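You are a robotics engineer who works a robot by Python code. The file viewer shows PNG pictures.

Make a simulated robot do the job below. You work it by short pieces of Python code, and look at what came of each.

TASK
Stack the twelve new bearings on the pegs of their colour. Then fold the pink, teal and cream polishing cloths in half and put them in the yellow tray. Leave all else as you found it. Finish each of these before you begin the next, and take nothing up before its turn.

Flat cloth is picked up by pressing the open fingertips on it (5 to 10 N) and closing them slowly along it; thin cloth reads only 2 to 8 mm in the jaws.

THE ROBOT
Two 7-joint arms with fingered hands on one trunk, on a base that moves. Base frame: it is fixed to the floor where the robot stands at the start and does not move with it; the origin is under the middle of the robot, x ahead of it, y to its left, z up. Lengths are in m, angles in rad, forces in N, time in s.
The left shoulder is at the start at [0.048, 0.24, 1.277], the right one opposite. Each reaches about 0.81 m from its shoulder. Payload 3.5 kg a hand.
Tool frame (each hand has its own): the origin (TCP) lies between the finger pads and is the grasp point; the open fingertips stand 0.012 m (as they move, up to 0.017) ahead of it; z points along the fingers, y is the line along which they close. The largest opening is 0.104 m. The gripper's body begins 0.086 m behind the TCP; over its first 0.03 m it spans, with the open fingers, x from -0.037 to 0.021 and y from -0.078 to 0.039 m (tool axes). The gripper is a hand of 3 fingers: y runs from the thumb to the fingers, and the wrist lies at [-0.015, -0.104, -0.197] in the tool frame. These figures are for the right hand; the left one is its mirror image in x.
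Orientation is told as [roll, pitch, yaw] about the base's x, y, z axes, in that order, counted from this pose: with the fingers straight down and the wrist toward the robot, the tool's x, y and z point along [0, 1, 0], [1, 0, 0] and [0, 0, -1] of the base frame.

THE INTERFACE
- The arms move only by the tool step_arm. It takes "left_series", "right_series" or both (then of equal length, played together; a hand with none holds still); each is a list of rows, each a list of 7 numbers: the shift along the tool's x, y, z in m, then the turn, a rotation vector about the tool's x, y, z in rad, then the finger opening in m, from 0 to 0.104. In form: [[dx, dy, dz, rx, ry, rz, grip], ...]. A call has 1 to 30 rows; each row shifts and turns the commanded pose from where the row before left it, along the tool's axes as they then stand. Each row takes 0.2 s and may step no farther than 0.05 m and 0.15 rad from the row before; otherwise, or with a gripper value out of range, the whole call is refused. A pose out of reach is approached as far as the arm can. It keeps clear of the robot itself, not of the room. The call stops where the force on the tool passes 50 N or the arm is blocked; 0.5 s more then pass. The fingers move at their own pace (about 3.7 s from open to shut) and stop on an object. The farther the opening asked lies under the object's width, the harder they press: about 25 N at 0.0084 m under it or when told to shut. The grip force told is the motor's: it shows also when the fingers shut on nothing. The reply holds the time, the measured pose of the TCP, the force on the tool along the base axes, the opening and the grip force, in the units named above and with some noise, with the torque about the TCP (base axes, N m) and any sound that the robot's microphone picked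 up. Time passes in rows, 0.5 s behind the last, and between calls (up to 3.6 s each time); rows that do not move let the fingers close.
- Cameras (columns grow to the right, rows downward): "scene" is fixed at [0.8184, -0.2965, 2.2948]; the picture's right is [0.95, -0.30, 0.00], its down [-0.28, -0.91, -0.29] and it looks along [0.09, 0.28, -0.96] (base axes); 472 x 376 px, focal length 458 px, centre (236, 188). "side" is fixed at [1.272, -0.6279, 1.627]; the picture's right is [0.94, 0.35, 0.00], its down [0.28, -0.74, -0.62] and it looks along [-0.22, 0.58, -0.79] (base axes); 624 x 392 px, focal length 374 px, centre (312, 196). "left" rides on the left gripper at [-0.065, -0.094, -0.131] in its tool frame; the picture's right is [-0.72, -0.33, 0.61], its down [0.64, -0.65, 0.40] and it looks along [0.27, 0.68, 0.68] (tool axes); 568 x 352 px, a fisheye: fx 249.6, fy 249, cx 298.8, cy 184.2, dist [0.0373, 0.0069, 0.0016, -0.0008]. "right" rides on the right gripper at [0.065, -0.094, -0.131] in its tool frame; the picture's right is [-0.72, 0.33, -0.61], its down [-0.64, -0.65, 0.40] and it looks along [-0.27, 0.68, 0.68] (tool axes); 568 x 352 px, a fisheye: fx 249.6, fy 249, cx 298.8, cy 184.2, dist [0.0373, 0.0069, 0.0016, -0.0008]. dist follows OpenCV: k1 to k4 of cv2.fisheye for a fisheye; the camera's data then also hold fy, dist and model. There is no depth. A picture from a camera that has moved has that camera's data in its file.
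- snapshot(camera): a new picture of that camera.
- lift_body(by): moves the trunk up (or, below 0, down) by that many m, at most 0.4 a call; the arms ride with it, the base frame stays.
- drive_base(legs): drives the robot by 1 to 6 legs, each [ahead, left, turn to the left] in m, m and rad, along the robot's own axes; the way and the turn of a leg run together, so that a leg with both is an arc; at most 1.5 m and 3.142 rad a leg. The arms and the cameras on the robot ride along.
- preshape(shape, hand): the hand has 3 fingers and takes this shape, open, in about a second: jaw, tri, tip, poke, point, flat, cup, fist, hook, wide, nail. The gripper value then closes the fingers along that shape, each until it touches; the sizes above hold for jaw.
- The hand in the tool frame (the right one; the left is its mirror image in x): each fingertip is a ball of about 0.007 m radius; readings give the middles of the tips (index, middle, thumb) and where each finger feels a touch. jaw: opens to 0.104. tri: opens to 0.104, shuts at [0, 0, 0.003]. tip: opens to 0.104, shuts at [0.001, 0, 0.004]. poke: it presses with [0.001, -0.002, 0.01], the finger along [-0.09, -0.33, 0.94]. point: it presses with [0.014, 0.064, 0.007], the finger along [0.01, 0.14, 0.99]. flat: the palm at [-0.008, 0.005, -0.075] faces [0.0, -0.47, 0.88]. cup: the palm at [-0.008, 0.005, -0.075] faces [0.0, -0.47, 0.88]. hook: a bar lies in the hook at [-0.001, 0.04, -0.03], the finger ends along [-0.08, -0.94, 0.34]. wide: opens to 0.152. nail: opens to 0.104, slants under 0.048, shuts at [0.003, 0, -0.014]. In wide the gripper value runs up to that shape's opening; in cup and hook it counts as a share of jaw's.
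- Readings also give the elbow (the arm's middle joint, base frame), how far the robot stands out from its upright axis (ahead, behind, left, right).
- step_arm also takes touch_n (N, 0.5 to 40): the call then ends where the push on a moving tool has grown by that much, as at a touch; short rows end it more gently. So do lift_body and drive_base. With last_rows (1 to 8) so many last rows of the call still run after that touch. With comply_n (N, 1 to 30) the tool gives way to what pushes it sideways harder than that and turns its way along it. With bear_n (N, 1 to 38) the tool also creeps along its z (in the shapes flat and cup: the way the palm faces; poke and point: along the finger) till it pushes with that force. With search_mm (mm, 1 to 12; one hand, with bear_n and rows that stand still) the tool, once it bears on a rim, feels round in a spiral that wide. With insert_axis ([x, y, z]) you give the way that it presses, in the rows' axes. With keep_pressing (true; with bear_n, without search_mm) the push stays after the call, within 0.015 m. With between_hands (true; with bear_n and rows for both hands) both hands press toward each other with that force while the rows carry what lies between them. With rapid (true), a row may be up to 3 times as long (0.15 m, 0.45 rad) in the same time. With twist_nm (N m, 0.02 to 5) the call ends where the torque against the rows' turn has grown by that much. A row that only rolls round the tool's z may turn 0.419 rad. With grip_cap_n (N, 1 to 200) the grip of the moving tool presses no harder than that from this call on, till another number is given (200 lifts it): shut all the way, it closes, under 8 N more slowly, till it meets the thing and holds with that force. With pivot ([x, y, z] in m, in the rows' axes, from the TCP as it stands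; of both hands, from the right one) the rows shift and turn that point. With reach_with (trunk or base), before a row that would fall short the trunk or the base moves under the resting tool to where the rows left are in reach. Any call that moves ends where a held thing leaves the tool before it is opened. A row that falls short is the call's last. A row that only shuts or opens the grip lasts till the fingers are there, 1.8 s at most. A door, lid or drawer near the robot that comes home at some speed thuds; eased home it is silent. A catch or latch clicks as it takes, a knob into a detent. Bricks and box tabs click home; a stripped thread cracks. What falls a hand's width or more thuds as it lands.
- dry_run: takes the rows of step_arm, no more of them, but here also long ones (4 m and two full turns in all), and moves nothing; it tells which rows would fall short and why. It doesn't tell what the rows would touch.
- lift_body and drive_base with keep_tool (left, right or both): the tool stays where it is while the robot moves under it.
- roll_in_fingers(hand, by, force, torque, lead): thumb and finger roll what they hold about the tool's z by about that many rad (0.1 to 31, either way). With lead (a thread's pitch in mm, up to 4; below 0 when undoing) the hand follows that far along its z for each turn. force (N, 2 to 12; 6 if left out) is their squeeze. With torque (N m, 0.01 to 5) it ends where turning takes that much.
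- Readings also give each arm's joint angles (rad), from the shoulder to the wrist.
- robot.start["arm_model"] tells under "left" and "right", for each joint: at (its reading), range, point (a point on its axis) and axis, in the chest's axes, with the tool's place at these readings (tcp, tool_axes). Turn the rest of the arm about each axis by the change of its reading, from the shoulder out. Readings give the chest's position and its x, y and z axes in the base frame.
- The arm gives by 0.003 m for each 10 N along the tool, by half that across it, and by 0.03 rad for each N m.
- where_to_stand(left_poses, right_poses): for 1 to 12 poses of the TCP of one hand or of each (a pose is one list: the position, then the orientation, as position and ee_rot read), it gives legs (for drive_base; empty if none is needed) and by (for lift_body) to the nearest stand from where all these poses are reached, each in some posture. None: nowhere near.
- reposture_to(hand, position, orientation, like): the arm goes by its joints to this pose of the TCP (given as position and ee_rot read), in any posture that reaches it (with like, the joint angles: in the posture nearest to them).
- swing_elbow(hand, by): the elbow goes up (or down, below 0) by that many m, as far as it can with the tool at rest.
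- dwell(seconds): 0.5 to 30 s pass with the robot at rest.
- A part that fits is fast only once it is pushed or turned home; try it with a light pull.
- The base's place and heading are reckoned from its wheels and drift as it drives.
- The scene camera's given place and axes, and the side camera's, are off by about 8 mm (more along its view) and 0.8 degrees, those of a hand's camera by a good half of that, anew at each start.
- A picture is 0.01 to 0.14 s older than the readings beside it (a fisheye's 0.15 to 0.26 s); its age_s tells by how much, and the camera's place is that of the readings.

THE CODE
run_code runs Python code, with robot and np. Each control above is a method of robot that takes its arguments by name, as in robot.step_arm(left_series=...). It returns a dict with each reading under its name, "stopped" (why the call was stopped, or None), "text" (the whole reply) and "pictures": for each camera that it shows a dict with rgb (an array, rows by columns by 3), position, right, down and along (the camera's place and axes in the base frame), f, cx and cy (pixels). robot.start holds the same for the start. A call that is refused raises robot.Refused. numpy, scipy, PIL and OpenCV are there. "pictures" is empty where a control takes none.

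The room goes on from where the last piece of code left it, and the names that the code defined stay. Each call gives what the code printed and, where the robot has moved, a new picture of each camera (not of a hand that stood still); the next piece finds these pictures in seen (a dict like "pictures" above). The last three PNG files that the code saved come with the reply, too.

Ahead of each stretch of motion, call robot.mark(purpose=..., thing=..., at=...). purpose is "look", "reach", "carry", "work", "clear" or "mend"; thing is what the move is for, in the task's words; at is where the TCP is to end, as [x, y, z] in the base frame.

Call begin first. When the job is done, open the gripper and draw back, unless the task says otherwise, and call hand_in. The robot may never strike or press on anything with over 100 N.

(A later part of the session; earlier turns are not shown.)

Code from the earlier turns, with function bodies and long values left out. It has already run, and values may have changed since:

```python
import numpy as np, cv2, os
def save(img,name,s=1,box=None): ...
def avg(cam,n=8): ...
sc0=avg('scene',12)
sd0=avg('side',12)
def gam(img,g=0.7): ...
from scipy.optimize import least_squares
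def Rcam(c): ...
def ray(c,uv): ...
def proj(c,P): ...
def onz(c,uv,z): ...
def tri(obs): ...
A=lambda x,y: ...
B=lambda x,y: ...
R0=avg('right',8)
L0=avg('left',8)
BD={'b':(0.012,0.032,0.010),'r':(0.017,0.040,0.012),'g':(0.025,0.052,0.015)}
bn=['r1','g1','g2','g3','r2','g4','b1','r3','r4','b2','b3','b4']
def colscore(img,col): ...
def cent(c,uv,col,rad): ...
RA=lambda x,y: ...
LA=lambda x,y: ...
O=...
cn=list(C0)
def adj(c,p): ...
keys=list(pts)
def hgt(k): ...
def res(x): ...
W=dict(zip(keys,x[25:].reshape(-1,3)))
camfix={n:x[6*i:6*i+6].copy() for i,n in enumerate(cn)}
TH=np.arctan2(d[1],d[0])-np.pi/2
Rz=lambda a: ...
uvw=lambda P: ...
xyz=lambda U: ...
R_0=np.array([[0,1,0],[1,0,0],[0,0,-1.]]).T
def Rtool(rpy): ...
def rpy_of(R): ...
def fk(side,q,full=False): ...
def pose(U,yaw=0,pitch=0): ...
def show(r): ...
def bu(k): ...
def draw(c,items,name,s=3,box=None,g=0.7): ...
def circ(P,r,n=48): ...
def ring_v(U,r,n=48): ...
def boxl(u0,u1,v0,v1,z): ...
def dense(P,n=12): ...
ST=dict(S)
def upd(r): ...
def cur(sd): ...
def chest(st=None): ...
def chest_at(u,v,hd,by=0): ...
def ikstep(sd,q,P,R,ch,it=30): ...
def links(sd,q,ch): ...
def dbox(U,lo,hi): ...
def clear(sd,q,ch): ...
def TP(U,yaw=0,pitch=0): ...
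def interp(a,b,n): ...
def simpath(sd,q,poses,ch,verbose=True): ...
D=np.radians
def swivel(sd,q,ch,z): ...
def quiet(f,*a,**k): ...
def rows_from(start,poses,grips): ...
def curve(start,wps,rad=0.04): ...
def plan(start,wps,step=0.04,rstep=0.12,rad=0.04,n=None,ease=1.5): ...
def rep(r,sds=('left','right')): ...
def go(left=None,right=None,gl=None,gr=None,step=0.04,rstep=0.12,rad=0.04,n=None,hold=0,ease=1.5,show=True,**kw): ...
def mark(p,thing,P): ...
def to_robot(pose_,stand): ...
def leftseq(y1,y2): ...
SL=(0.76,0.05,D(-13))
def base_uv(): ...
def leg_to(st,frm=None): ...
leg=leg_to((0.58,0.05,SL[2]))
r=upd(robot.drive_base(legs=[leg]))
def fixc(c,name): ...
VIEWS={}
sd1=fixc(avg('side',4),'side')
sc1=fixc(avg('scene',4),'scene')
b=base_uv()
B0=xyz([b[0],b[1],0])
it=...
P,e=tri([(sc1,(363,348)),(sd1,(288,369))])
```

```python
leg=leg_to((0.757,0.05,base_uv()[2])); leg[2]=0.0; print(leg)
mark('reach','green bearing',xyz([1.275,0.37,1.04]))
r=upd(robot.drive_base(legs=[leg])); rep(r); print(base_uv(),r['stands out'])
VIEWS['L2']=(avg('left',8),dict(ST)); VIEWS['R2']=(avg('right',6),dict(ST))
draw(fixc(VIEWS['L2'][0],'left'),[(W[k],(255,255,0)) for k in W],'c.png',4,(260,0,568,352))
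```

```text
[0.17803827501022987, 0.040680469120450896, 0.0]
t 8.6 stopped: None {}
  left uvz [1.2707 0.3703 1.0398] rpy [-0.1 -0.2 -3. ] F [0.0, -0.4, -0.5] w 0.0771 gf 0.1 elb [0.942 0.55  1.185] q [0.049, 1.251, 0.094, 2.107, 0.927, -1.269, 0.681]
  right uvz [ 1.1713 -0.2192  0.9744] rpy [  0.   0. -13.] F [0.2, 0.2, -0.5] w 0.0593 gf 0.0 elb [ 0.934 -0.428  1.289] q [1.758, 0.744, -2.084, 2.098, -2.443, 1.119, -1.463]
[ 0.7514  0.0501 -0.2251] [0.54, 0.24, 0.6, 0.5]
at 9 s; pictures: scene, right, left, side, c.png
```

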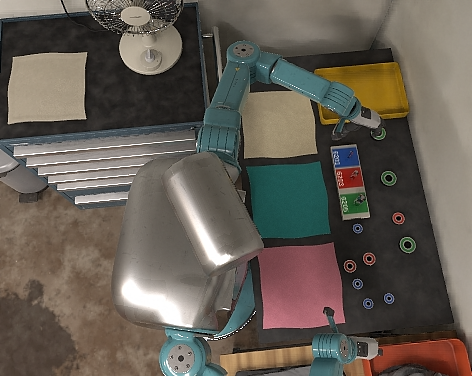

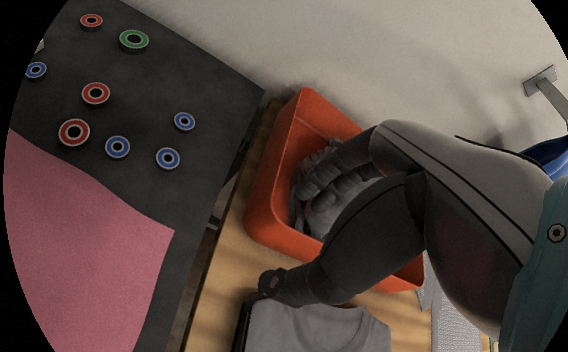

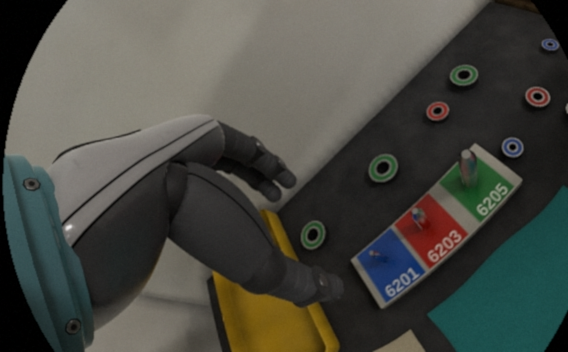

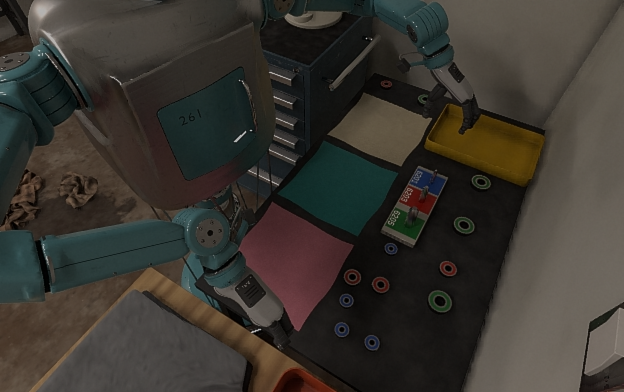

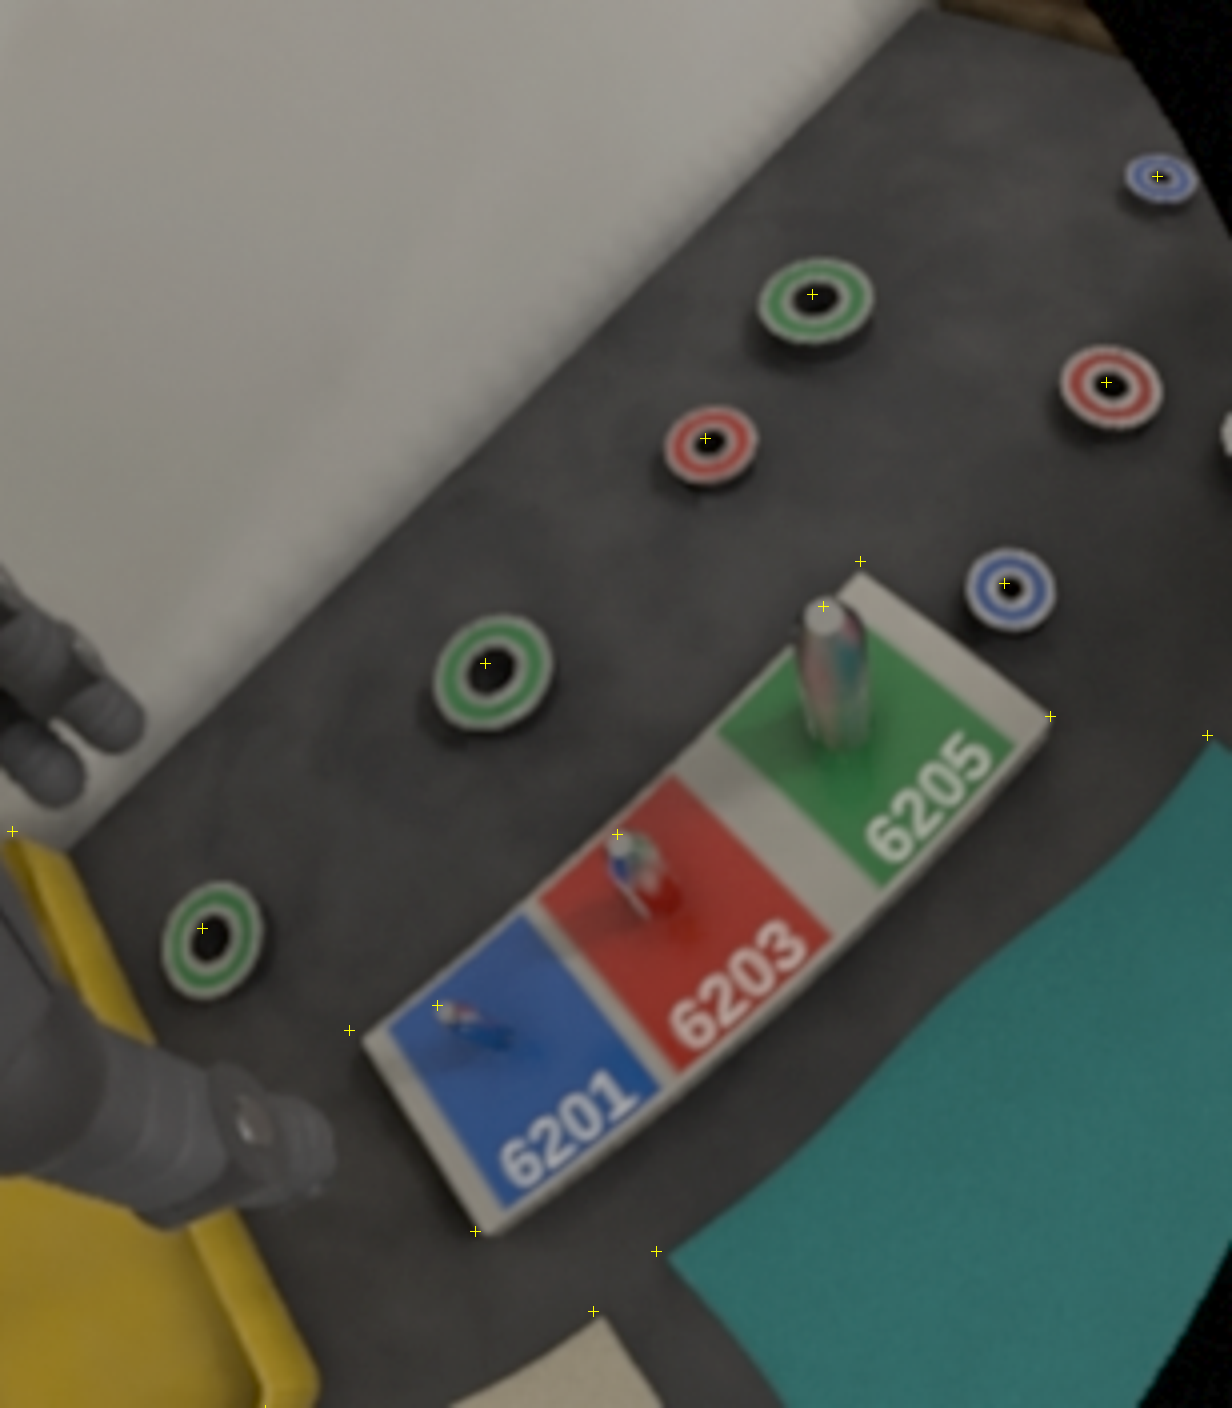

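```python
from scipy.ndimage import map_coordinates, gaussian_filter
def samp(c,P,img=None):
    img=c['f32'] if img is None else img; uv=proj(c,P)-0.5
    if img.ndim==2: return map_coordinates(img,[uv[...,1],uv[...,0]],order=1,mode='nearest')
    return np.stack([map_coordinates(img[...,k],[uv[...,1],uv[...,0]],order=1,mode='nearest') for k in range(3)],-1)
def rect(c,U0,half,res_=0.0005):
    g=np.arange(-half,half,res_); uu,vv=np.meshgrid(-g,-g,indexing='ij')
    P=xyz(np.stack([U0[0]+uu,U0[1]+vv,U0[2]+0*uu],-1)); return samp(c,P)
def fit_ring(c,P0,col,search=0.008,amask=None):
    d,Dm,h=BD[col]; rr=np.linspace(d/2+0.0005,Dm/2-0.001,16); aa=np.linspace(0,2*np.pi,60,endpoint=False)
    if amask is not None: aa=aa[amask(aa)]
    off=np.stack([rr[:,None]*np.cos(aa),rr[:,None]*np.sin(aa),0*rr[:,None]*aa],-1)
    sc=colscore(c['f32'],col); lum=c['f32'].mean(-1)
    mid=(d+Dm)/4; best=None
    for dx in np.arange(-search,search+1e-6,0.001):
        for dy in np.arange(-search,search+1e-6,0.001):
            v=samp(c,P0+[dx,dy,0]+off[8:11],sc).mean()
            if best is None or v>best[0]: best=(v,dx,dy)
    def f(x):
        v=samp(c,P0+[x[0]/1e3,x[1]/1e3,0]+off,sc); l=samp(c,P0+[x[0]/1e3,x[1]/1e3,0]+off,lum)
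        return np.r_[(v-np.median(v,1)[:,None]).ravel(),0.3*(l-np.median(l,1)[:,None]).ravel()]
    s=least_squares(f,np.array(best[1:])*1e3,diff_step=None,jac=lambda x:np.stack([(f(x+e)-f(x-e))/0.3 for e in np.eye(2)*0.15],1),loss='soft_l1',f_scale=3)
    P=P0+[s.x[0]/1e3,s.x[1]/1e3,0]; prof=np.median(samp(c,P+off,sc),1)
    return P,float(np.sqrt(np.mean(s.fun**2))/max(prof.max(),1)),prof
def vis(c,P,m=8):
    uv=proj(c,P); H,Wd=c['rgb'].shape[:2]; return m<uv[0]<Wd-m and m<uv[1]<H-m
for vn in('L1','R1','L2','R2'):
    c=fixc(VIEWS[vn][0],'left' if vn[0]=='L' else 'right')
    for k in bn:
        if vis(c,W[k]):
            P,q,prof=fit_ring(c,W[k],k[0]); print(vn,k,np.round((P-W[k])*1e3,1),round(q,2),round(prof.max()),np.round(proj(c,P),1))
ims=[rect(fixc(VIEWS[v][0],'left'),[1.29,0.29,0.823],0.15,0.0004)[220:530] for v in('L1','L2')]
save(np.concatenate(ims,0).astype(np.uint8),'a.png',2)
```

```text
L1 g1 [-6.3 -7.3  0. ] 0.14 18 [235.2 344. ]
L1 g2 [20.   5.5  0. ] 2.0 0 [273.3 171.4]
L1 g3 [-4.1  0.5  0. ] 0.07 25 [332.3 120.2]
L1 r2 [-2.4  0.3  0. ] 0.08 56 [376.   76.5]
L1 g4 [-1.1  0.9  0. ] 0.09 26 [399.1  48.7]
L1 b1 [-1.7 -0.4  0. ] 0.05 43 [428.7  94.3]
L1 r3 [-0.6 -0.1  0. ] 0.06 64 [453.7  57. ]
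L1 r4 [-0.5 -1.   0. ] 0.05 66 [486.4  62.7]
L1 b2 [-0.2 -1.1  0. ] 0.08 35 [495.6  43.8]
L1 b3 [ 0.7 -1.5  0. ] 0.09 31 [501.5  23.9]
L1 b4 [ 0.3 -1.3  0. ] 0.09 37 [472.7  18.7]
R1 b1 [-8.9  2.4  0. ] 0.11 43 [115.5  17.2]
R1 r3 [-8.3  4.1  0. ] 0.07 82 [164.4  37.5]
R1 r4 [-7.8  4.   0. ] 0.05 87 [151.4  58.1]
R1 b2 [-7.9  4.6  0. ] 0.07 43 [183.5  71.7]
R1 b3 [-7.3  4.9  0. ] 0.1 39 [219.5  84.4]
R1 b4 [-7.9  4.7  0. ] 0.12 42 [229.1  64.4]
L2 g2 [-7.4  0.4  0. ] 0.04 27 [312.7 234.8]
L2 g3 [-5.1  1.4  0. ] 0.04 33 [382.9 167.8]
L2 r2 [-3.7  1.5  0. ] 0.03 68 [437.6 110.9]
L2 g4 [-2.7  2.3  0. ] 0.05 31 [463.9  74.9]
L2 b1 [-2.9  0.6  0. ] 0.03 36 [512.7 147.1]
L2 r3 [-2.1  1.1  0. ] 0.05 57 [537.7  96.5]
L2 b4 [-1.5  0.1  0. ] 0.07 31 [550.2  44.5]
R2 r2 [-11.    3.7   0. ] 0.06 75 [91.5 20.3]
R2 g4 [-10.3   5.9   0. ] 0.06 38 [134.3  38.8]
R2 b1 [-9.3  4.1  0. ] 0.08 42 [35.7 69.7]
R2 r3 [-8.9  6.   0. ] 0.03 79 [96.  92.9]
R2 r4 [-8.3  5.9  0. ] 0.03 66 [ 74.2 132. ]
R2 b2 [-8.4  6.7  0. ] 0.03 46 [117.7 146.6]
R2 b3 [-8.   7.1  0. ] 0.06 52 [168.1 158.1]
R2 b4 [-9.   6.8  0. ] 0.04 48 [184.7 121.2]
at 9 s; pictures: a.png
```

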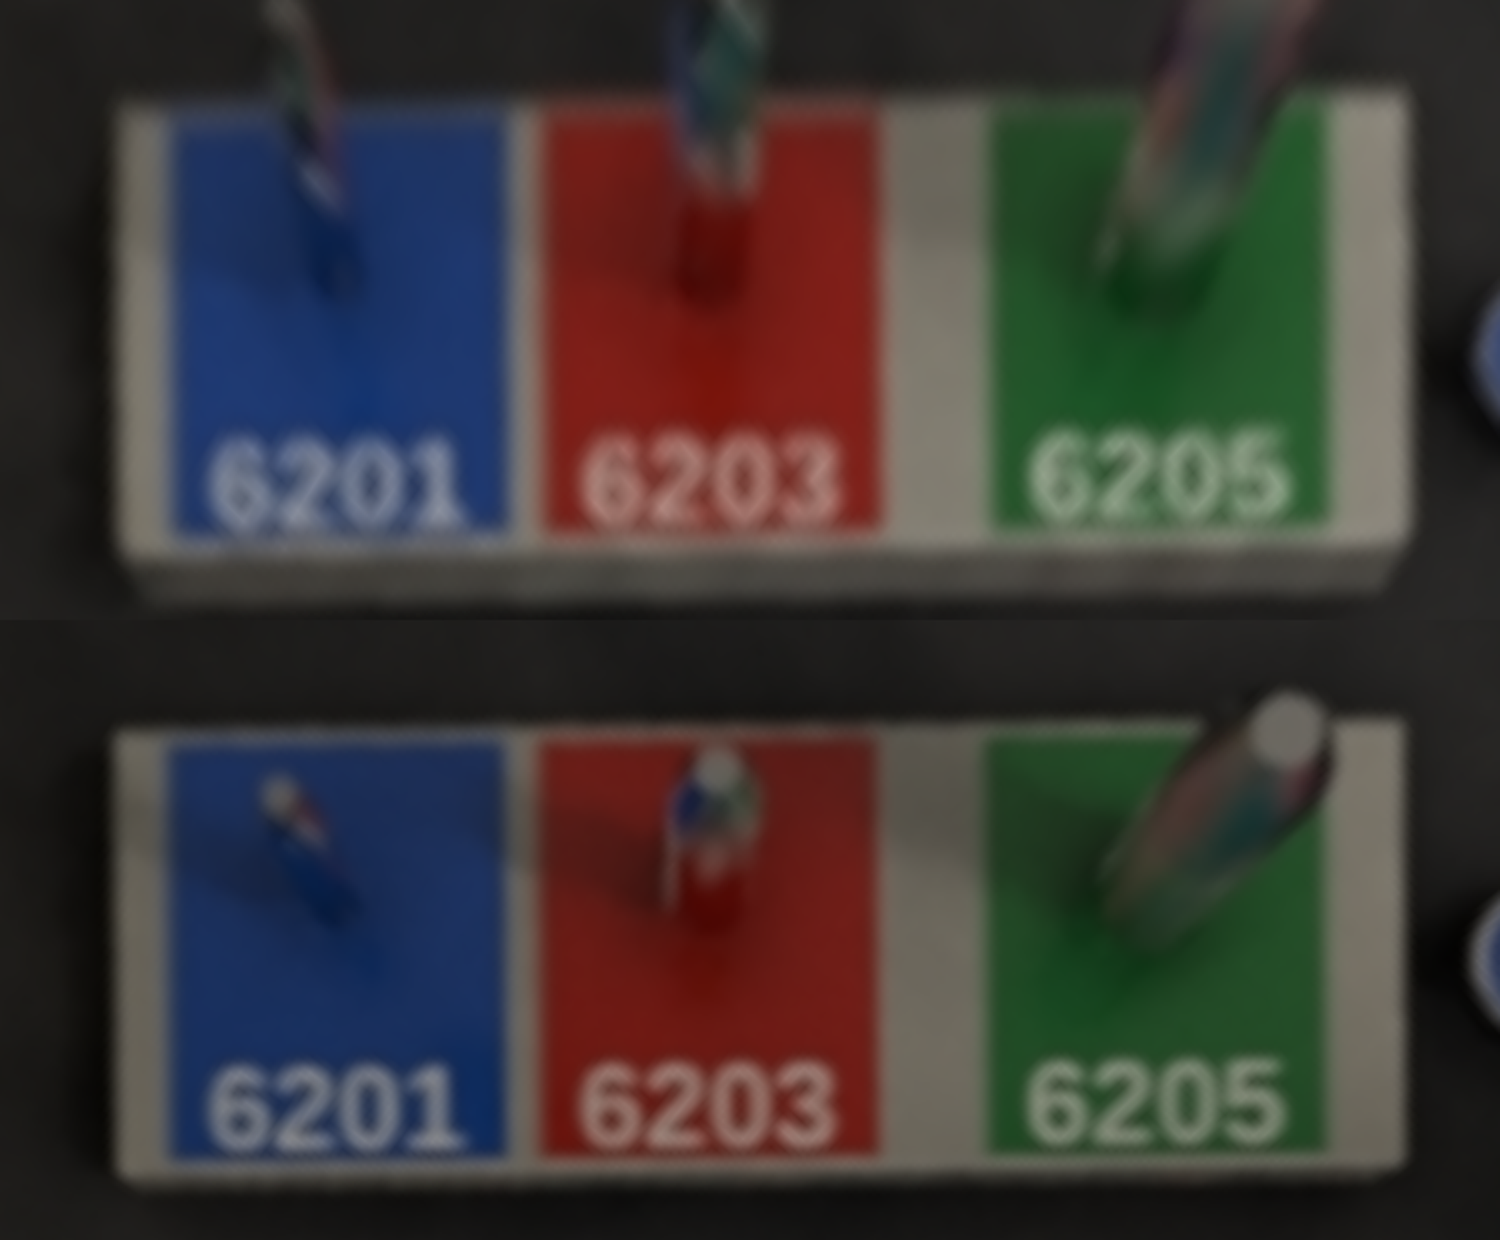

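```python
def tips_world(st,sd):
    P=np.array(st[sd+'_position']);R=Rtool(st[sd+'_ee_rot']); return P+np.array(st[sd+'_fingertips'])@R.T
def ball(c,P,r=0.007):
    d=P-c['position']; d/=np.linalg.norm(d); a=np.cross(d,[0,0,1.]); a/=np.linalg.norm(a); b=np.cross(d,a); t=np.linspace(0,2*np.pi,30)
    return P+r*(np.outer(np.cos(t),a)+np.outer(np.sin(t),b))
c,st=VIEWS['L2']; draw(c,[(ball(c,p),(255,255,0)) for p in tips_world(st,'left')],'a.png',7,(220,140,370,320),0.5)
c,st=VIEWS['R1']; draw(c,[(ball(c,p),(255,255,0)) for p in tips_world(st,'right')],'b.png',7,(230,140,380,320),0.5)
draw(VIEWS['L1'][0],[],'c.png',8,(295,75,420,200),0.6)
for n in('L2','R1'):
    c,st=VIEWS[n]; sd='left' if n[0]=='L' else 'right'; print(st[sd+'_fingertips'],proj(c,tips_world(st,sd)))
```

```text
[[-0.0056, 0.0454, 0.0043], [0.0102, 0.045, 0.0038], [0.0001, -0.0453, 0.0028]] [[293.4287 186.2382]
 [279.6582 198.4795]
 [332.6588 289.9443]]
[[0.0057, 0.037, 0.0049], [-0.0114, 0.0364, 0.0044], [-0.0001, -0.038, 0.003]] [[300.793  192.5911]
 [316.1103 206.1478]
 [270.2533 279.2793]]
at 9 s; pictures: a.png, b.png, c.png
```

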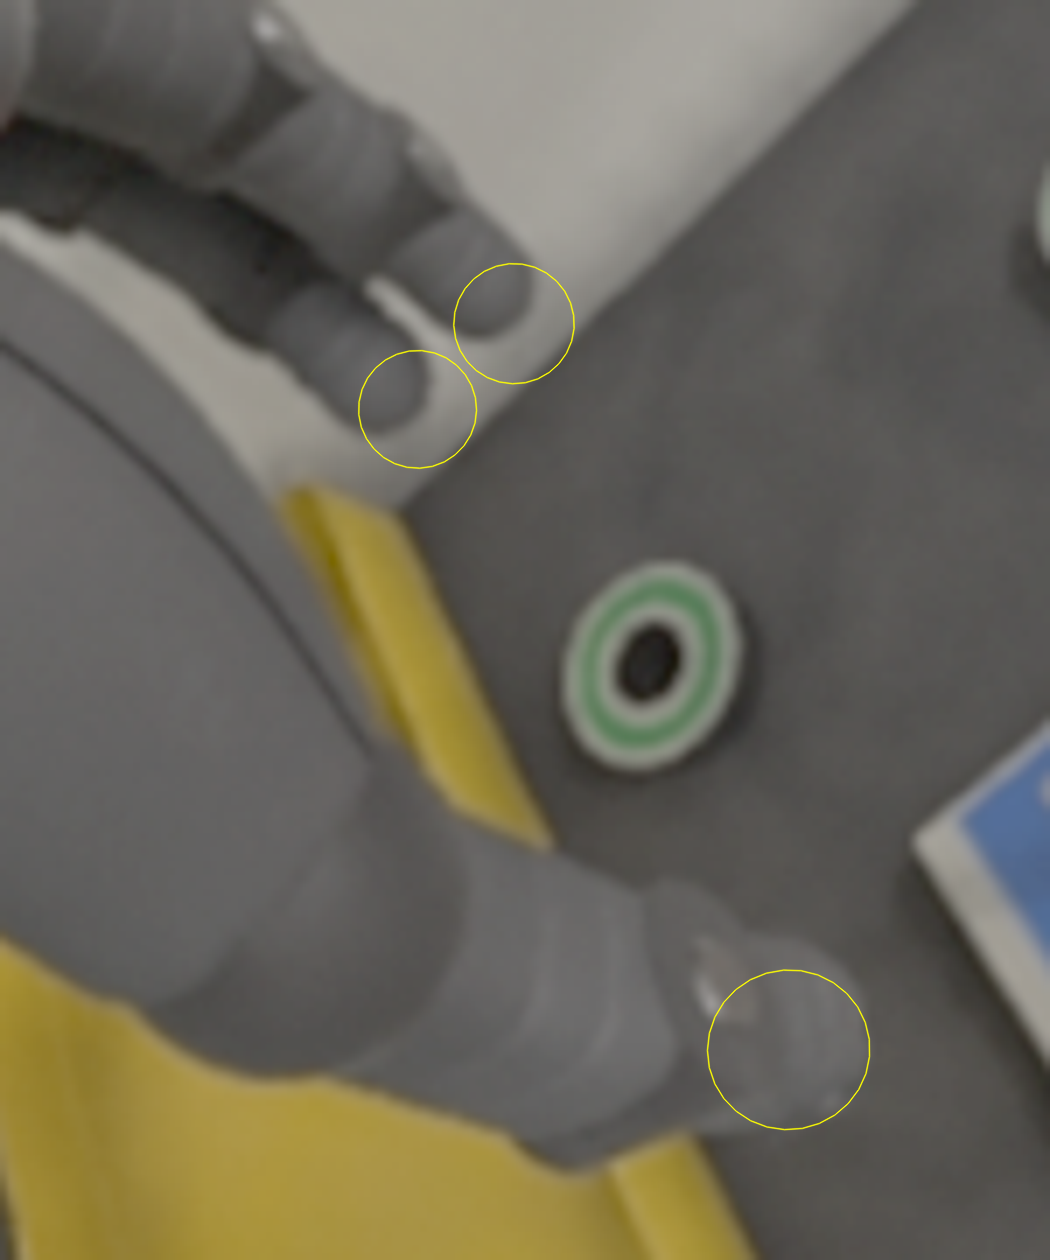

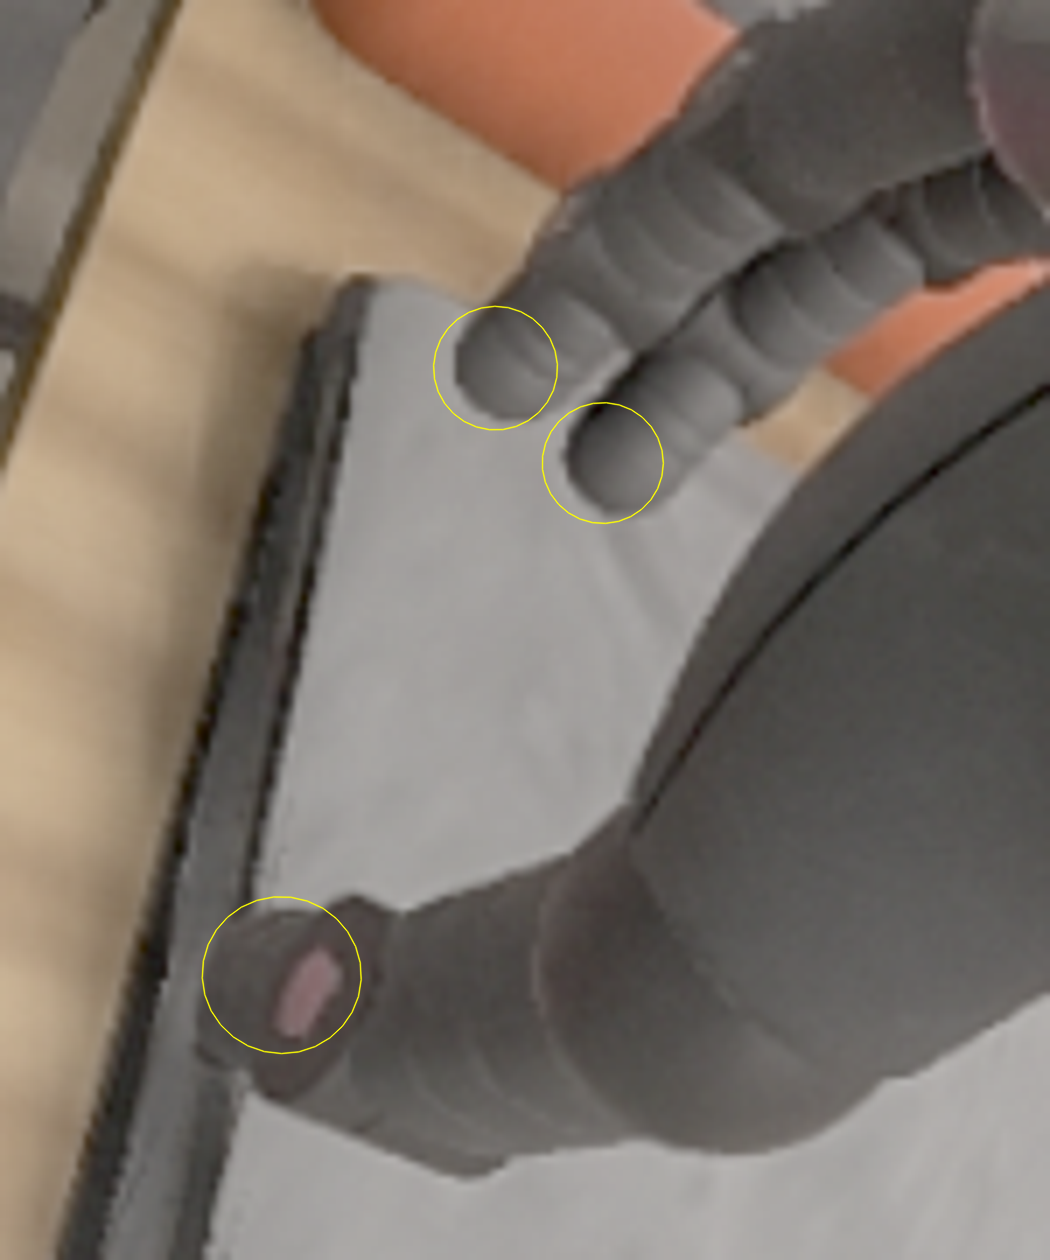

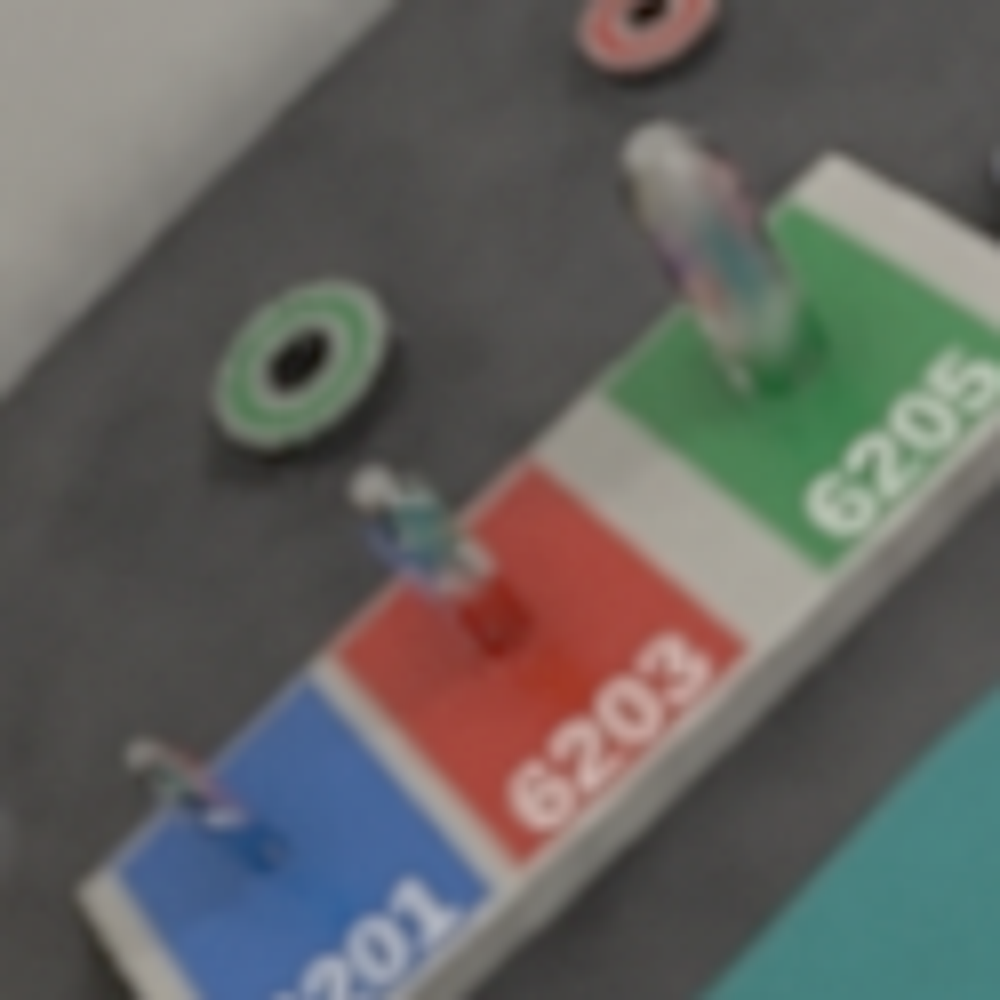

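```python
# ---------- joint fit ----------
HN={'L':'left','R':'right'}
def move_cam(c,R,t):
    q=dict(c); q['position']=R@c['position']+t; q['right'],q['down'],q['along']=(R@Rcam(c)).T; return q
def standT(s):   # odometry -> map, turn about the table's middle
    R=Rz(s[2]); c0=np.array([1.2,0,0]); return R,c0-R@c0+np.array([s[0],s[1],0])
PAR={'zt':np.array([0.805]),'board':np.array([1.286,0.289,0.0,0.823]),'patch':np.array([0.042,0.034,0.0835,0.009,-0.081]),'pegu':np.array([0.012]),'pegz':np.array([0.874,0.886,0.897])}
for n in cn: PAR['cam_'+n]=camfix[n].copy()
for k in keys:
    if k[:3] in('brd','peg'): continue
    PAR['p_'+k]=W[k][:2].copy() if hgt(k) is not None else W[k].copy()
BV={}
def addview(name,c,cam,stand):
    BV[name]=dict(c=c,cam=cam,stand=stand,obs=[],edges=[])
    if cam in('left','right'): PAR['v_'+name]=np.zeros(6)
    if stand and 's_%d'%stand not in PAR: PAR['s_%d'%stand]=PAR.get('s_%d'%(stand-1),np.zeros(3)).copy()
def vcam(name,P=None):
    P=P or PAR; v=BV[name]; c=adj(v['c'],P['cam_'+v['cam']]+P.get('v_'+name,0))
    return move_cam(c,*standT(P['s_%d'%v['stand']])) if v['stand'] else c
def b2w(a,P=None):
    P=P or PAR; b=P['board']; a=np.array(a,float); return xyz(a@Rz(b[2]).T+[b[0],b[1],b[3]])
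def w2b(X,P=None):
    P=P or PAR; b=P['board']; return (uvw(X)-[b[0],b[1],b[3]])@Rz(b[2])
def point(k,P=None):
    P=P or PAR
    if k[:3]=='peg':
        i='brg'.index(k[3]); X=b2w([P['pegu'][0],P['patch'][2+i],0],P); X[2]=P['pegz'][i]; return X
    p=P['p_'+k]; return np.r_[p,P['zt'][0]+hgt(k)] if len(p)==2 else p
def find_edges(name,cols='brg',span=0.007):
    c=vcam(name); out=[]; hu,hv=PAR['patch'][:2]
    for i,col in enumerate('brg'):
        if col not in cols: continue
        sc=colscore(c['f32'],col); lum=c['f32'].mean(-1); vc=PAR['patch'][2+i]; t=np.arange(-span,span,0.0002)
        for ax,sg in((0,1),(0,-1),(1,1),(1,-1)):
            for s_ in(np.linspace(-0.028,0.028,7) if ax==0 else np.linspace(-0.036,0.036,9)):
                if ax==0 and sg<0 and abs(s_)<0.027: continue
                A_=np.zeros((len(t),3)); A_[:,ax]=sg*((hu,hv)[ax]+t); A_[:,1-ax]=s_; A_[:,1]+=vc
                X=b2w(A_)
                if not(vis(c,X[0],4) and vis(c,X[-1],4)): continue
                v=samp(c,X,sc); l=samp(c,X,lum); hi=np.median(v[:8]); g=-np.gradient(gaussian_filter(v,2))
                j=np.argmax(g)
                if hi<12 or j<12 or j>len(t)-13 or v[j+10]>0.3*hi or l[j+8]<l[j-10]*1.05 or v[j-10]<0.7*hi: continue
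                w=np.clip(g[j-8:j+9]-0.3*g[j],0,None); jj=j+(w*np.arange(-8,9)).sum()/w.sum()
                Xe=X[0]+(X[-1]-X[0])*jj/(len(t)-1); out.append((i,ax,sg,*proj(c,Xe)))
    BV[name]['edges']=np.array(out); return len(out)
TIPOBS=[('left',VIEWS['L2'],[(220+478/7,140+284/7),(220+375/7,140+378/7),(220+790/7,140+1025/7)]),('right',VIEWS['R1'],[(230+510/7,140+363/7),(230+622/7,140+458/7),(230+275/7,140+990/7)])]
EXTRA=[]
def resid(P,detail=False):
    r=[];dd={}
    for n,v in BV.items():
        c=vcam(n,P); rr=[]
        if v['obs']:
            X=np.array([point(o[0],P) for o in v['obs']]); e=proj(c,X)-np.array([o[1] for o in v['obs']]); r.append((e/np.array([o[2] for o in v['obs']])[:,None]).ravel()); dd[n]={o[0]:np.round(a,1).tolist() for o,a in zip(v['obs'],e)}
        E=v['edges']
        if len(E):
            Bp=w2b(onz(c,E[:,3:5],P['board'][3]),P); i=E[:,0].astype(int)
            e=np.where(E[:,1]==0,Bp[:,0]-E[:,2]*P['patch'][0],Bp[:,1]-P['patch'][2+i]-E[:,2]*P['patch'][1]); r.append(e/0.0006); dd[n+'e']=round(float(e.std()*1e3),2)
        if 'v_'+n in P: r.append(P['v_'+n]/np.array([.0005]*3+[.0015]*3))
    for n in cn:
        f=1 if n in('scene','side') else 0.55; r.append(P['cam_'+n]/(f*np.array([.005,.005,.01,.009,.009,.009])))
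    for k in P:
        if k[:2]=='s_': r.append((P[k]-P.get('s_%d'%(int(k[2:])-1),0))/np.array([.008,.008,.012]))
    for sd,(c,st),uv in TIPOBS:
        e=proj(adj(c,P['cam_'+sd]),tips_world(st,sd))-np.array(uv); r.append((e/np.array([1.,1.,2.5])[:,None]).ravel()); dd['tip'+sd]=np.round(e,1).tolist()
    r.append([(P['patch'][2]+P['patch'][4]-0.0025)/0.0002,(P['pegu'][0]-0.012)/0.002])
    for f in EXTRA: r.append(np.atleast_1d(f(P)))
    return dd if detail else np.concatenate(r)
def solve(free=None):
    ks=[k for k in PAR if free is None or free(k)]; idx=np.cumsum([0]+[len(PAR[k]) for k in ks])
    def un(x):
        P=dict(PAR); P.update({k:x[a:b] for k,a,b in zip(ks,idx[:-1],idx[1:])}); return P
    s=least_squares(lambda x:resid(un(x)),np.concatenate([PAR[k] for k in ks]),loss='soft_l1',x_scale=0.001,max_nfev=25)
    PAR.update({k:v.copy() for k,v in un(s.x).items()}); sdv=np.sqrt(np.diag(np.linalg.pinv(s.jac.T@s.jac)))
    return s.cost,len(s.fun),{k:sdv[a:b] for k,a,b in zip(ks,idx[:-1],idx[1:])}
for n,c in(('scene',sc0),('side',sd0),('right',R0),('left',L0)):
    addview(n,c,n,0); BV[n]['obs']=[(k,uv,s_) for cc,k,uv,s_ in O if cc==n and k[:3]!='brd']
for vn,stn in(('L1',1),('R1',1),('L2',2),('R2',2)):
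    addview(vn,VIEWS[vn][0],HN[vn[0]],stn); c=fixc(VIEWS[vn][0],HN[vn[0]])
    for k in bn:
        if vis(c,W[k]):
            P,q,prof=fit_ring(c,W[k],k[0])
            if q<0.13: BV[vn]['obs'].append((k,proj(c,P),0.25))
cL2=fixc(VIEWS['L2'][0],'left')
for k,(X,Y) in{'pegb':(278,795),'pegr':(718,767),'pegg':(1287,730)}.items():
    BV['L2']['obs'].append((k,proj(cL2,xyz([1.44-(220+(Y-620)/2-0.5)*0.0004,0.44-(X/2-0.5)*0.0004,0.823])),0.4))
for k,(X,Y) in{'pegb':(143,752),'pegr':(371,484),'pegg':(651,147)}.items(): BV['L1']['obs'].append((k,(295+X/8,75+Y/8),0.6))
import time; t0=time.time()
print(solve(lambda k:k not in('board','patch','pegu'))[:2],time.time()-t0)
for it_ in range(2):
    print([find_edges(n) for n in('L1','L2')]); cost,nr,SDV=solve(); print(cost,nr,time.time()-t0)
for k in PAR:
    if k[:2]!='p_': print(k,PAR[k],SDV[k])
print(resid(PAR,True))
```

```text
(np.float64(27.463525310953713), 340) 3.7682812213897705
[31, 69]
31.121485348914526 440 8.116000175476074
[31, 65]
31.383754944300883 436 9.747939109802246
zt [0.8004] [0.0026]
board [1.2916 0.2899 0.0004 0.818 ] [0.0047 0.0023 0.0043 0.0028]
patch [ 0.0422  0.034   0.0837  0.0088 -0.0812] [0.0002 0.0002 0.0004 0.0002 0.0004]
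pegu [0.0101] [0.0006]
pegz [0.8703 0.8795 0.8909] [0.0028 0.0027 0.0026]
cam_scene [-0.0002  0.0017 -0.     -0.004  -0.0043 -0.0146] [0.0044 0.0046 0.0037 0.0031 0.0034 0.0037]
cam_side [ 0.0007 -0.0069 -0.0025 -0.0045 -0.0016  0.0002] [0.0036 0.0035 0.0034 0.0022 0.0033 0.0034]
cam_right [ 0.0002 -0.0003  0.0049 -0.006  -0.0093  0.0013] [0.0007 0.0008 0.0024 0.0031 0.0023 0.0019]
cam_left [ 0.0032  0.004   0.0058 -0.0017  0.0038  0.0122] [0.0008 0.0008 0.0023 0.0026 0.0023 0.0019]
v_right [-0.0001  0.      0.     -0.0008 -0.0001 -0.0002] [0.0005 0.0005 0.0005 0.0015 0.0014 0.0014]
v_left [ 0.     -0.      0.     -0.0002  0.0002  0.0001] [0.0005 0.0005 0.0005 0.0013 0.0014 0.0015]
v_L1 [ 0.0001  0.      0.0001 -0.0001  0.0002 -0.    ] [0.0005 0.0005 0.0005 0.0013 0.0013 0.0013]
s_1 [ 0.0047 -0.0029 -0.0016] [0.003  0.0021 0.004 ]
v_R1 [-0.      0.     -0.     -0.     -0.0002 -0.0001] [0.0005 0.0005 0.0005 0.0013 0.0013 0.0013]
v_L2 [-0.0001 -0.     -0.0002  0.0003 -0.0003  0.0003] [0.0005 0.0005 0.0005 0.0013 0.0013 0.0013]
s_2 [ 0.0059 -0.0048 -0.0017] [0.0034 0.0024 0.0038]
v_R2 [ 0.0001 -0.      0.      0.0004 -0.      0.0004] [0.0005 0.0005 0.0005 0.0014 0.0013 0.0013]
{'scene': {'r1': [-0.0, -0.0], 'g1': [-0.2, -0.0], 'g2': [-0.1, -0.1], 'g3': [0.1, 0.1], 'r2': [0.0, 0.3], 'g4': [0.0, -0.0], 'b1': [0.0, 0.1], 'r3': [0.0, -0.1], 'r4': [0.0, -0.0], 'b2': [-0.2, -0.1], 'b3': [-0.0, -0.0], 'b4': [-0.0, -0.1], 'cream_nl': [-0.1, -0.0], 'cream_fl': [-0.1, -0.0], 'cream_fr': [0.1, 0.2], 'cream_nr': [-0.1, 0.3], 'teal_nl': [0.0, -0.2], 'teal_fl': [-0.1, 0.2], 'teal_fr': [0.0, -0.2], 'teal_nr': [0.3, 0.1], 'pink_nl': [0.0, 0.2], 'pink_fl': [-0.2, -0.1], 'pink_fr': [0.0, 0.2], 'pink_nr': [-0.0, 0.0], 'tab_nl': [0.1, 0.2], 'tab_fl': [0.2, 0.1], 'tab_nr': [0.2, -0.1], 'pegb':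 [0.6, -0.7], 'pegr': [1.0, 0.0], 'pegg': [0.9, 0.2], 'tray_nl': [0.3, -0.2], 'tray_nr': [0.1, -0.1], 'tray_fl': [0.2, -0.1], 'tray_fr': [-0.2, 0.2], 'cab_corner': [-1.1, -0.5]}, 'side': {'r1': [0.0, 0.1], 'g1': [0.1, 0.2], 'g2': [-0.1, -0.1], 'g3': [-0.0, -0.1], 'r2': [-0.0, -0.0], 'g4': [0.1, -0.2], 'b1': [-0.0, 0.1], 'r3': [0.0, -0.1], 'r4': [-0.0, -0.0], 'b2': [-0.0, 0.0], 'b3': [0.1, 0.0], 'b4': [-0.2, 0.1], 'cream_nl': [0.1, 0.1], 'cream_fl': [0.1, 0.1], 'cream_fr': [0.1, 0.3], 'cream_nr': [0.0, -0.0], 'teal_nl': [-0.2, -0.4], 'teal_fl': [0.2, 0.4], 'teal_fr': [-0.1, 0.3], 'teal_nr': [-0.3, 0.4], 'pink_nl': [-0.1, -0.4], 'pink_fl': [0.1, 0.4], 'pink_fr': [0.0, -0.1], 'pink_nr': [0.0, -0.0], 'tab_nl': [-0.0, -0.4], 'tab_fl': [-0.1, -0.2], 'tab_nr': [-0.1, -0.1], 'pegb': [0.1, 0.8], 'pegr': [1.1, -0.5], 'pegg': [0.8, -0.5], 'tray_nl': [-0.3, 0.1], 'tray_nr': [-0.1, 0.0], 'tray_fl': [-0.1, 0.0], 'tray_fr': [0.2, -0.0], 'cab_corner': [1.3, -1.7]}, 'right': {'teal_nl': [0.3, -0.0], 'teal_fl': [-0.9, 0.2], 'teal_fr': [-0.3, -0.1], 'teal_nr': [-0.9, -0.2], 'pink_nl': [0.5, -0.5], 'pink_fl': [-0.5, 0.2], 'cream_fr': [-0.8, -0.3], 'b1': [0.3, 0.0], 'r2': [0.3, 0.0], 'g4': [0.5, 0.2], 'r3': [0.1, 0.2], 'r4': [0.4, -0.1], 'b2': [0.3, 0.1], 'b4': [0.0, -0.1], 'g3': [0.3, 0.3], 'pegr': [-0.3, 0.4], 'pegg': [-0.3, 0.3]}, 'left': {'teal_nl': [-0.2, -0.6], 'teal_fl': [0.2, 0.9], 'cream_fr': [0.5, 0.5], 'cream_nr': [-0.6, -0.0], 'cab_corner': [0.9, -0.1], 'pegb': [-0.4, -0.2], 'g2': [-0.0, -0.0]}, 'L1': {'g3': [0.0, -0.0], 'r2': [-0.0, 0.0], 'g4': [0.0, -0.1], 'b1': [0.0, 0.0], 'r3': [0.0, 0.0], 'r4': [-0.0, 0.1], 'b2': [-0.0, 0.0], 'b3': [0.0, -0.0], 'b4': [-0.0, -0.0], 'pegb': [-0.2, 0.5], 'pegr': [-0.1, -0.0], 'pegg': [0.3, -0.1]}, 'L1e': 0.2, 'R1': {'b1': [-0.0, -0.0], 'r3': [0.0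, -0.0], 'r4': [-0.0, 0.0], 'b2': [0.0, -0.0], 'b3': [-0.0, -0.0], 'b4': [-0.0, 0.0]}, 'L2': {'g2': [-0.0, -0.1], 'g3': [-0.0, 0.0], 'r2': [-0.0, 0.0], 'g4': [0.0, -0.1], 'b1': [-0.0, 0.1], 'r3': [0.0, 0.0], 'b4': [-0.0, -0.0], 'pegb': [0.1, -0.2], 'pegr': [0.1, -0.1], 'pegg': [0.2, -0.1]}, 'L2e': 0.16, 'R2': {'r2': [-0.1, -0.1], 'g4': [-0.0, -0.0], 'b1': [0.0, -0.0], 'r3': [0.0, 0.0], 'r4': [0.0, 0.0], 'b2': [0.0, -0.0], 'b3': [-0.0, 0.1], 'b4': [-0.0, -0.0]}, 'tipleft': [[0.0, 0.3], [0.8, -0.2], [-3.8, 0.6]], 'tipright': [[0.0, -0.1], [-0.3, 0.2], [2.1, -0.2]]}
at 9 s; pictures: none, as the robot has not moved
```

```python
STAND=2
def m2o(X):
    R,t=standT(PAR['s_%d'%STAND]); return (np.array(X)-t)@R
def o2m(X):
    R,t=standT(PAR['s_%d'%STAND]); return np.array(X)@R.T+t
def ZT(): return float(PAR['zt'][0])
def over(k,z,yaw,off=(0,0)):
    """TCP pose with thing k at tool offset off"""
    R=Rz(TH+yaw)@R_0; X=m2o(point(k)); P=np.r_[X[:2],z]-R@np.r_[off,0]; return P,R
def check(sd,wps,**kw):
    ps=plan(cur(sd),wps); q=np.array(ST[sd+'_joint angles']); ch=chest(); worst={}; me=0
    for P,R in ps:
        q,e=ikstep(sd,q,P,R,ch); me=max(me,e)
        for k,v in clear(sd,q,ch).items(): worst[k]=min(worst.get(k,9),v)
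    print('check',sd,len(ps),'rows; err %.4f'%me,worst,'elbow',np.round(uvw(links(sd,q,ch)[1]),2),np.round(q,2)); return worst,me
def look(name,sd,n=6,rings=(),edges=True,search=0.006):
    VIEWS[name]=(avg(sd,n),dict(ST)); addview(name,VIEWS[name][0],sd,STAND); c=vcam(name)
    for k in rings:
        if vis(c,point(k),14):
            P,q,prof=fit_ring(c,point(k),k[0],search); print(' ring',k,np.round((P-point(k))*1e3,1),round(q,2))
            if q<0.13: BV[name]['obs'].append((k,proj(c,P),0.3))
    if edges: print(' edges',find_edges(name))
    return c
OFFX={'left':0.0015,'right':-0.0018}
t1=over('g2',ZT()+0.055,D(15),(OFFX['left'],0)); t2=over('g2',ZT()+0.012,D(15),(OFFX['left'],0))
v1=over('g2',ZT()+0.12,D(12),(OFFX['left'],0))
check('left',[v1,t1,t2])
print(robot.dry_run(left_series=rows_from(cur('left'),[v1,t1,t2],[0.076]*3))['text'])
mark('reach','green bearing',t1[0])
r=go(left=[v1,t1],rad=0.06)
c=look('L3','left',rings=['g2','g3','r2','g4'],edges=False)
draw(c,[(circ(point(k),BD[k[0]][1]/2),(255,255,0)) for k in bn],'a.png',2.5)
```

```text
check left 10 rows; err 0.0001 {'cab': 0.151, 'fan': 0.145, 'wall': 0.07, 'tab': 0.055} elbow [1.04 0.42 1.09] [ 0.66  0.69 -0.39  0.81  0.58 -0.73  0.37]
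every row is in reach
left fingertips at the last pose, as now bent (base frame): [[1.519, 0.184, 0.809], [1.518, 0.201, 0.809], [1.428, 0.184, 0.81]]
t 10.9 stopped: None {"left joints allow a turn about the tool's z of": [0.698, -1.047]}
  left uvz [1.4144 0.4558 0.8558] rpy [-0.  -0.1 14.9] F [0.6, -0.1, 0.3] w 0.0771 gf 0.1 elb [1.033 0.439 1.098] q [0.62, 0.757, -0.344, 1.002, 0.569, -0.873, 0.424]
 ring g2 [14.8 13.2  0. ] 0.7
 ring g3 [-0.7  0.3  0. ] 0.02
at 11 s; pictures: scene, left, side, a.png
```

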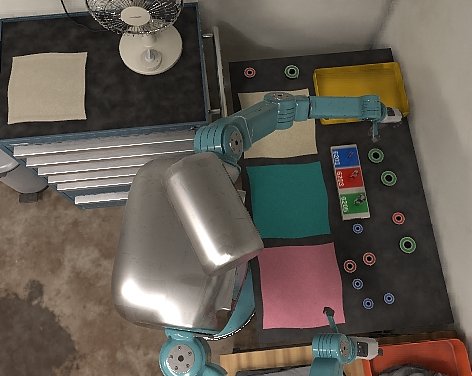

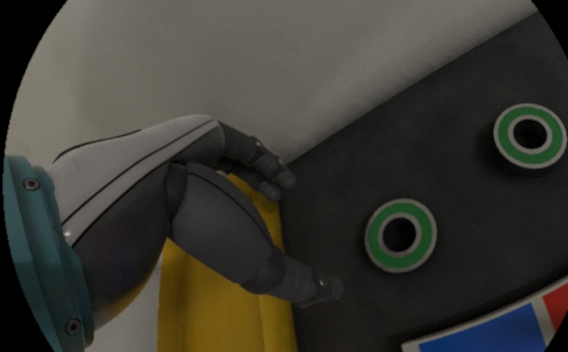

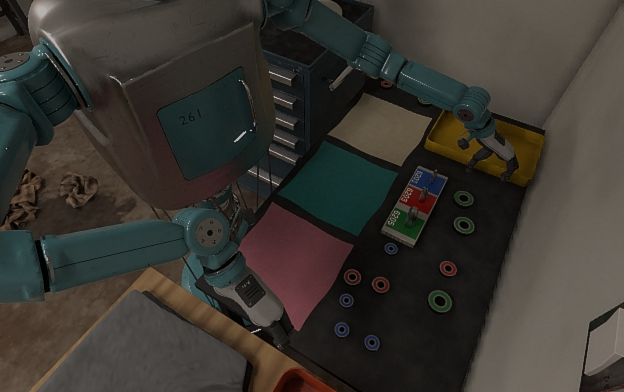

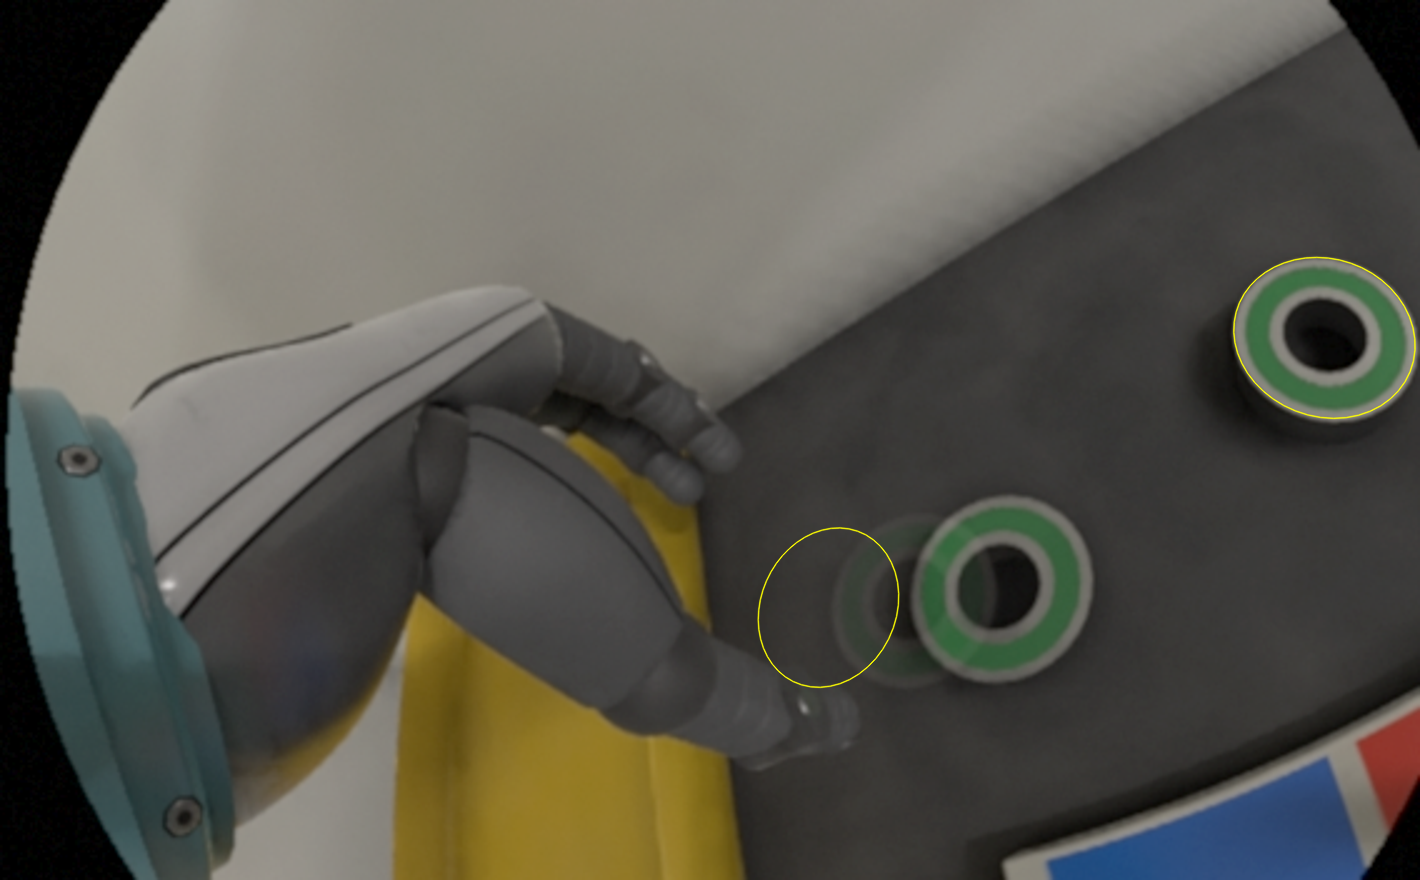

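```python
del BV['L3']; del PAR['v_L3']
def relocate(k,P):
    """thing k has moved: keep the old sightings under another name"""
    i=0
    while 'p_%s_%d'%(k,i) in PAR: i+=1
    old='%s_%d'%(k,i); PAR['p_'+old]=PAR['p_'+k].copy(); bn_all.add(old)
    for v in BV.values(): v['obs']=[(old if o[0]==k else o[0],)+tuple(o[1:]) for o in v['obs']]
    PAR['p_'+k]=np.array(P[:2])
bn_all=set(bn)
def hgt(k):
    if k in bn_all: return BD[k[0]][2]
    if k[:3] in('cre','tea','pin'): return 0.002
    if k[:3]=='tab': return 0
    return None
c=look('L3','left',rings=['g3'],edges=True)
Pn=onz(c,(401,235),ZT()+0.015); P,q,_=fit_ring(c,Pn,'g'); print(uvw(P),q,uvw(point('g2')))
relocate('g2',P); BV['L3']['obs'].append(('g2',proj(c,P),0.3))
def fixed_view(name,cam,rings,n=6):
    c=avg(cam,n); addview(name,c,cam,0); cc=vcam(name)
    for k in rings:
        rad=BD[k[0]][1]/2/np.linalg.norm(point(k)-cc['position'])*cc['f']+1
        uv=cent(c,proj(cc,point(k)),k[0],rad); print(cam,k,np.round(uv-proj(cc,point(k)),2),end='; ')
        BV[name]['obs'].append((k,uv,0.25))
    print()
fixed_view('sc3','scene',['g2']); fixed_view('sd3','side',['g2'])
cost,nr,SDV=solve(); print(cost,nr,PAR['zt'],SDV['zt'],PAR['cam_left'],PAR['s_2'])
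print(uvw(m2o(point('g2'))))
draw(vcam('L3'),[(circ(point(k),BD[k[0]][1]/2),(255,255,0)) for k in bn],'a.png',4,(300,80,568,352))
```

```text
ring g3 [-0.7  0.3  0. ] 0.02
 edges 12
[1.4046 0.3997 0.8154] 0.03903399196805742 [1.4214 0.4535 0.8154]
scene g2 [-0.59  7.89]; 
side g2 [-6.23  6.05]; 
110.03380178891774 462 [0.8025] [0.0019] [ 0.0036  0.0039  0.0042 -0.0019  0.003   0.0113] [ 0.0047 -0.0044 -0.0005]
[1.3963 0.4023 0.8175]
at 11 s; pictures: a.png
```

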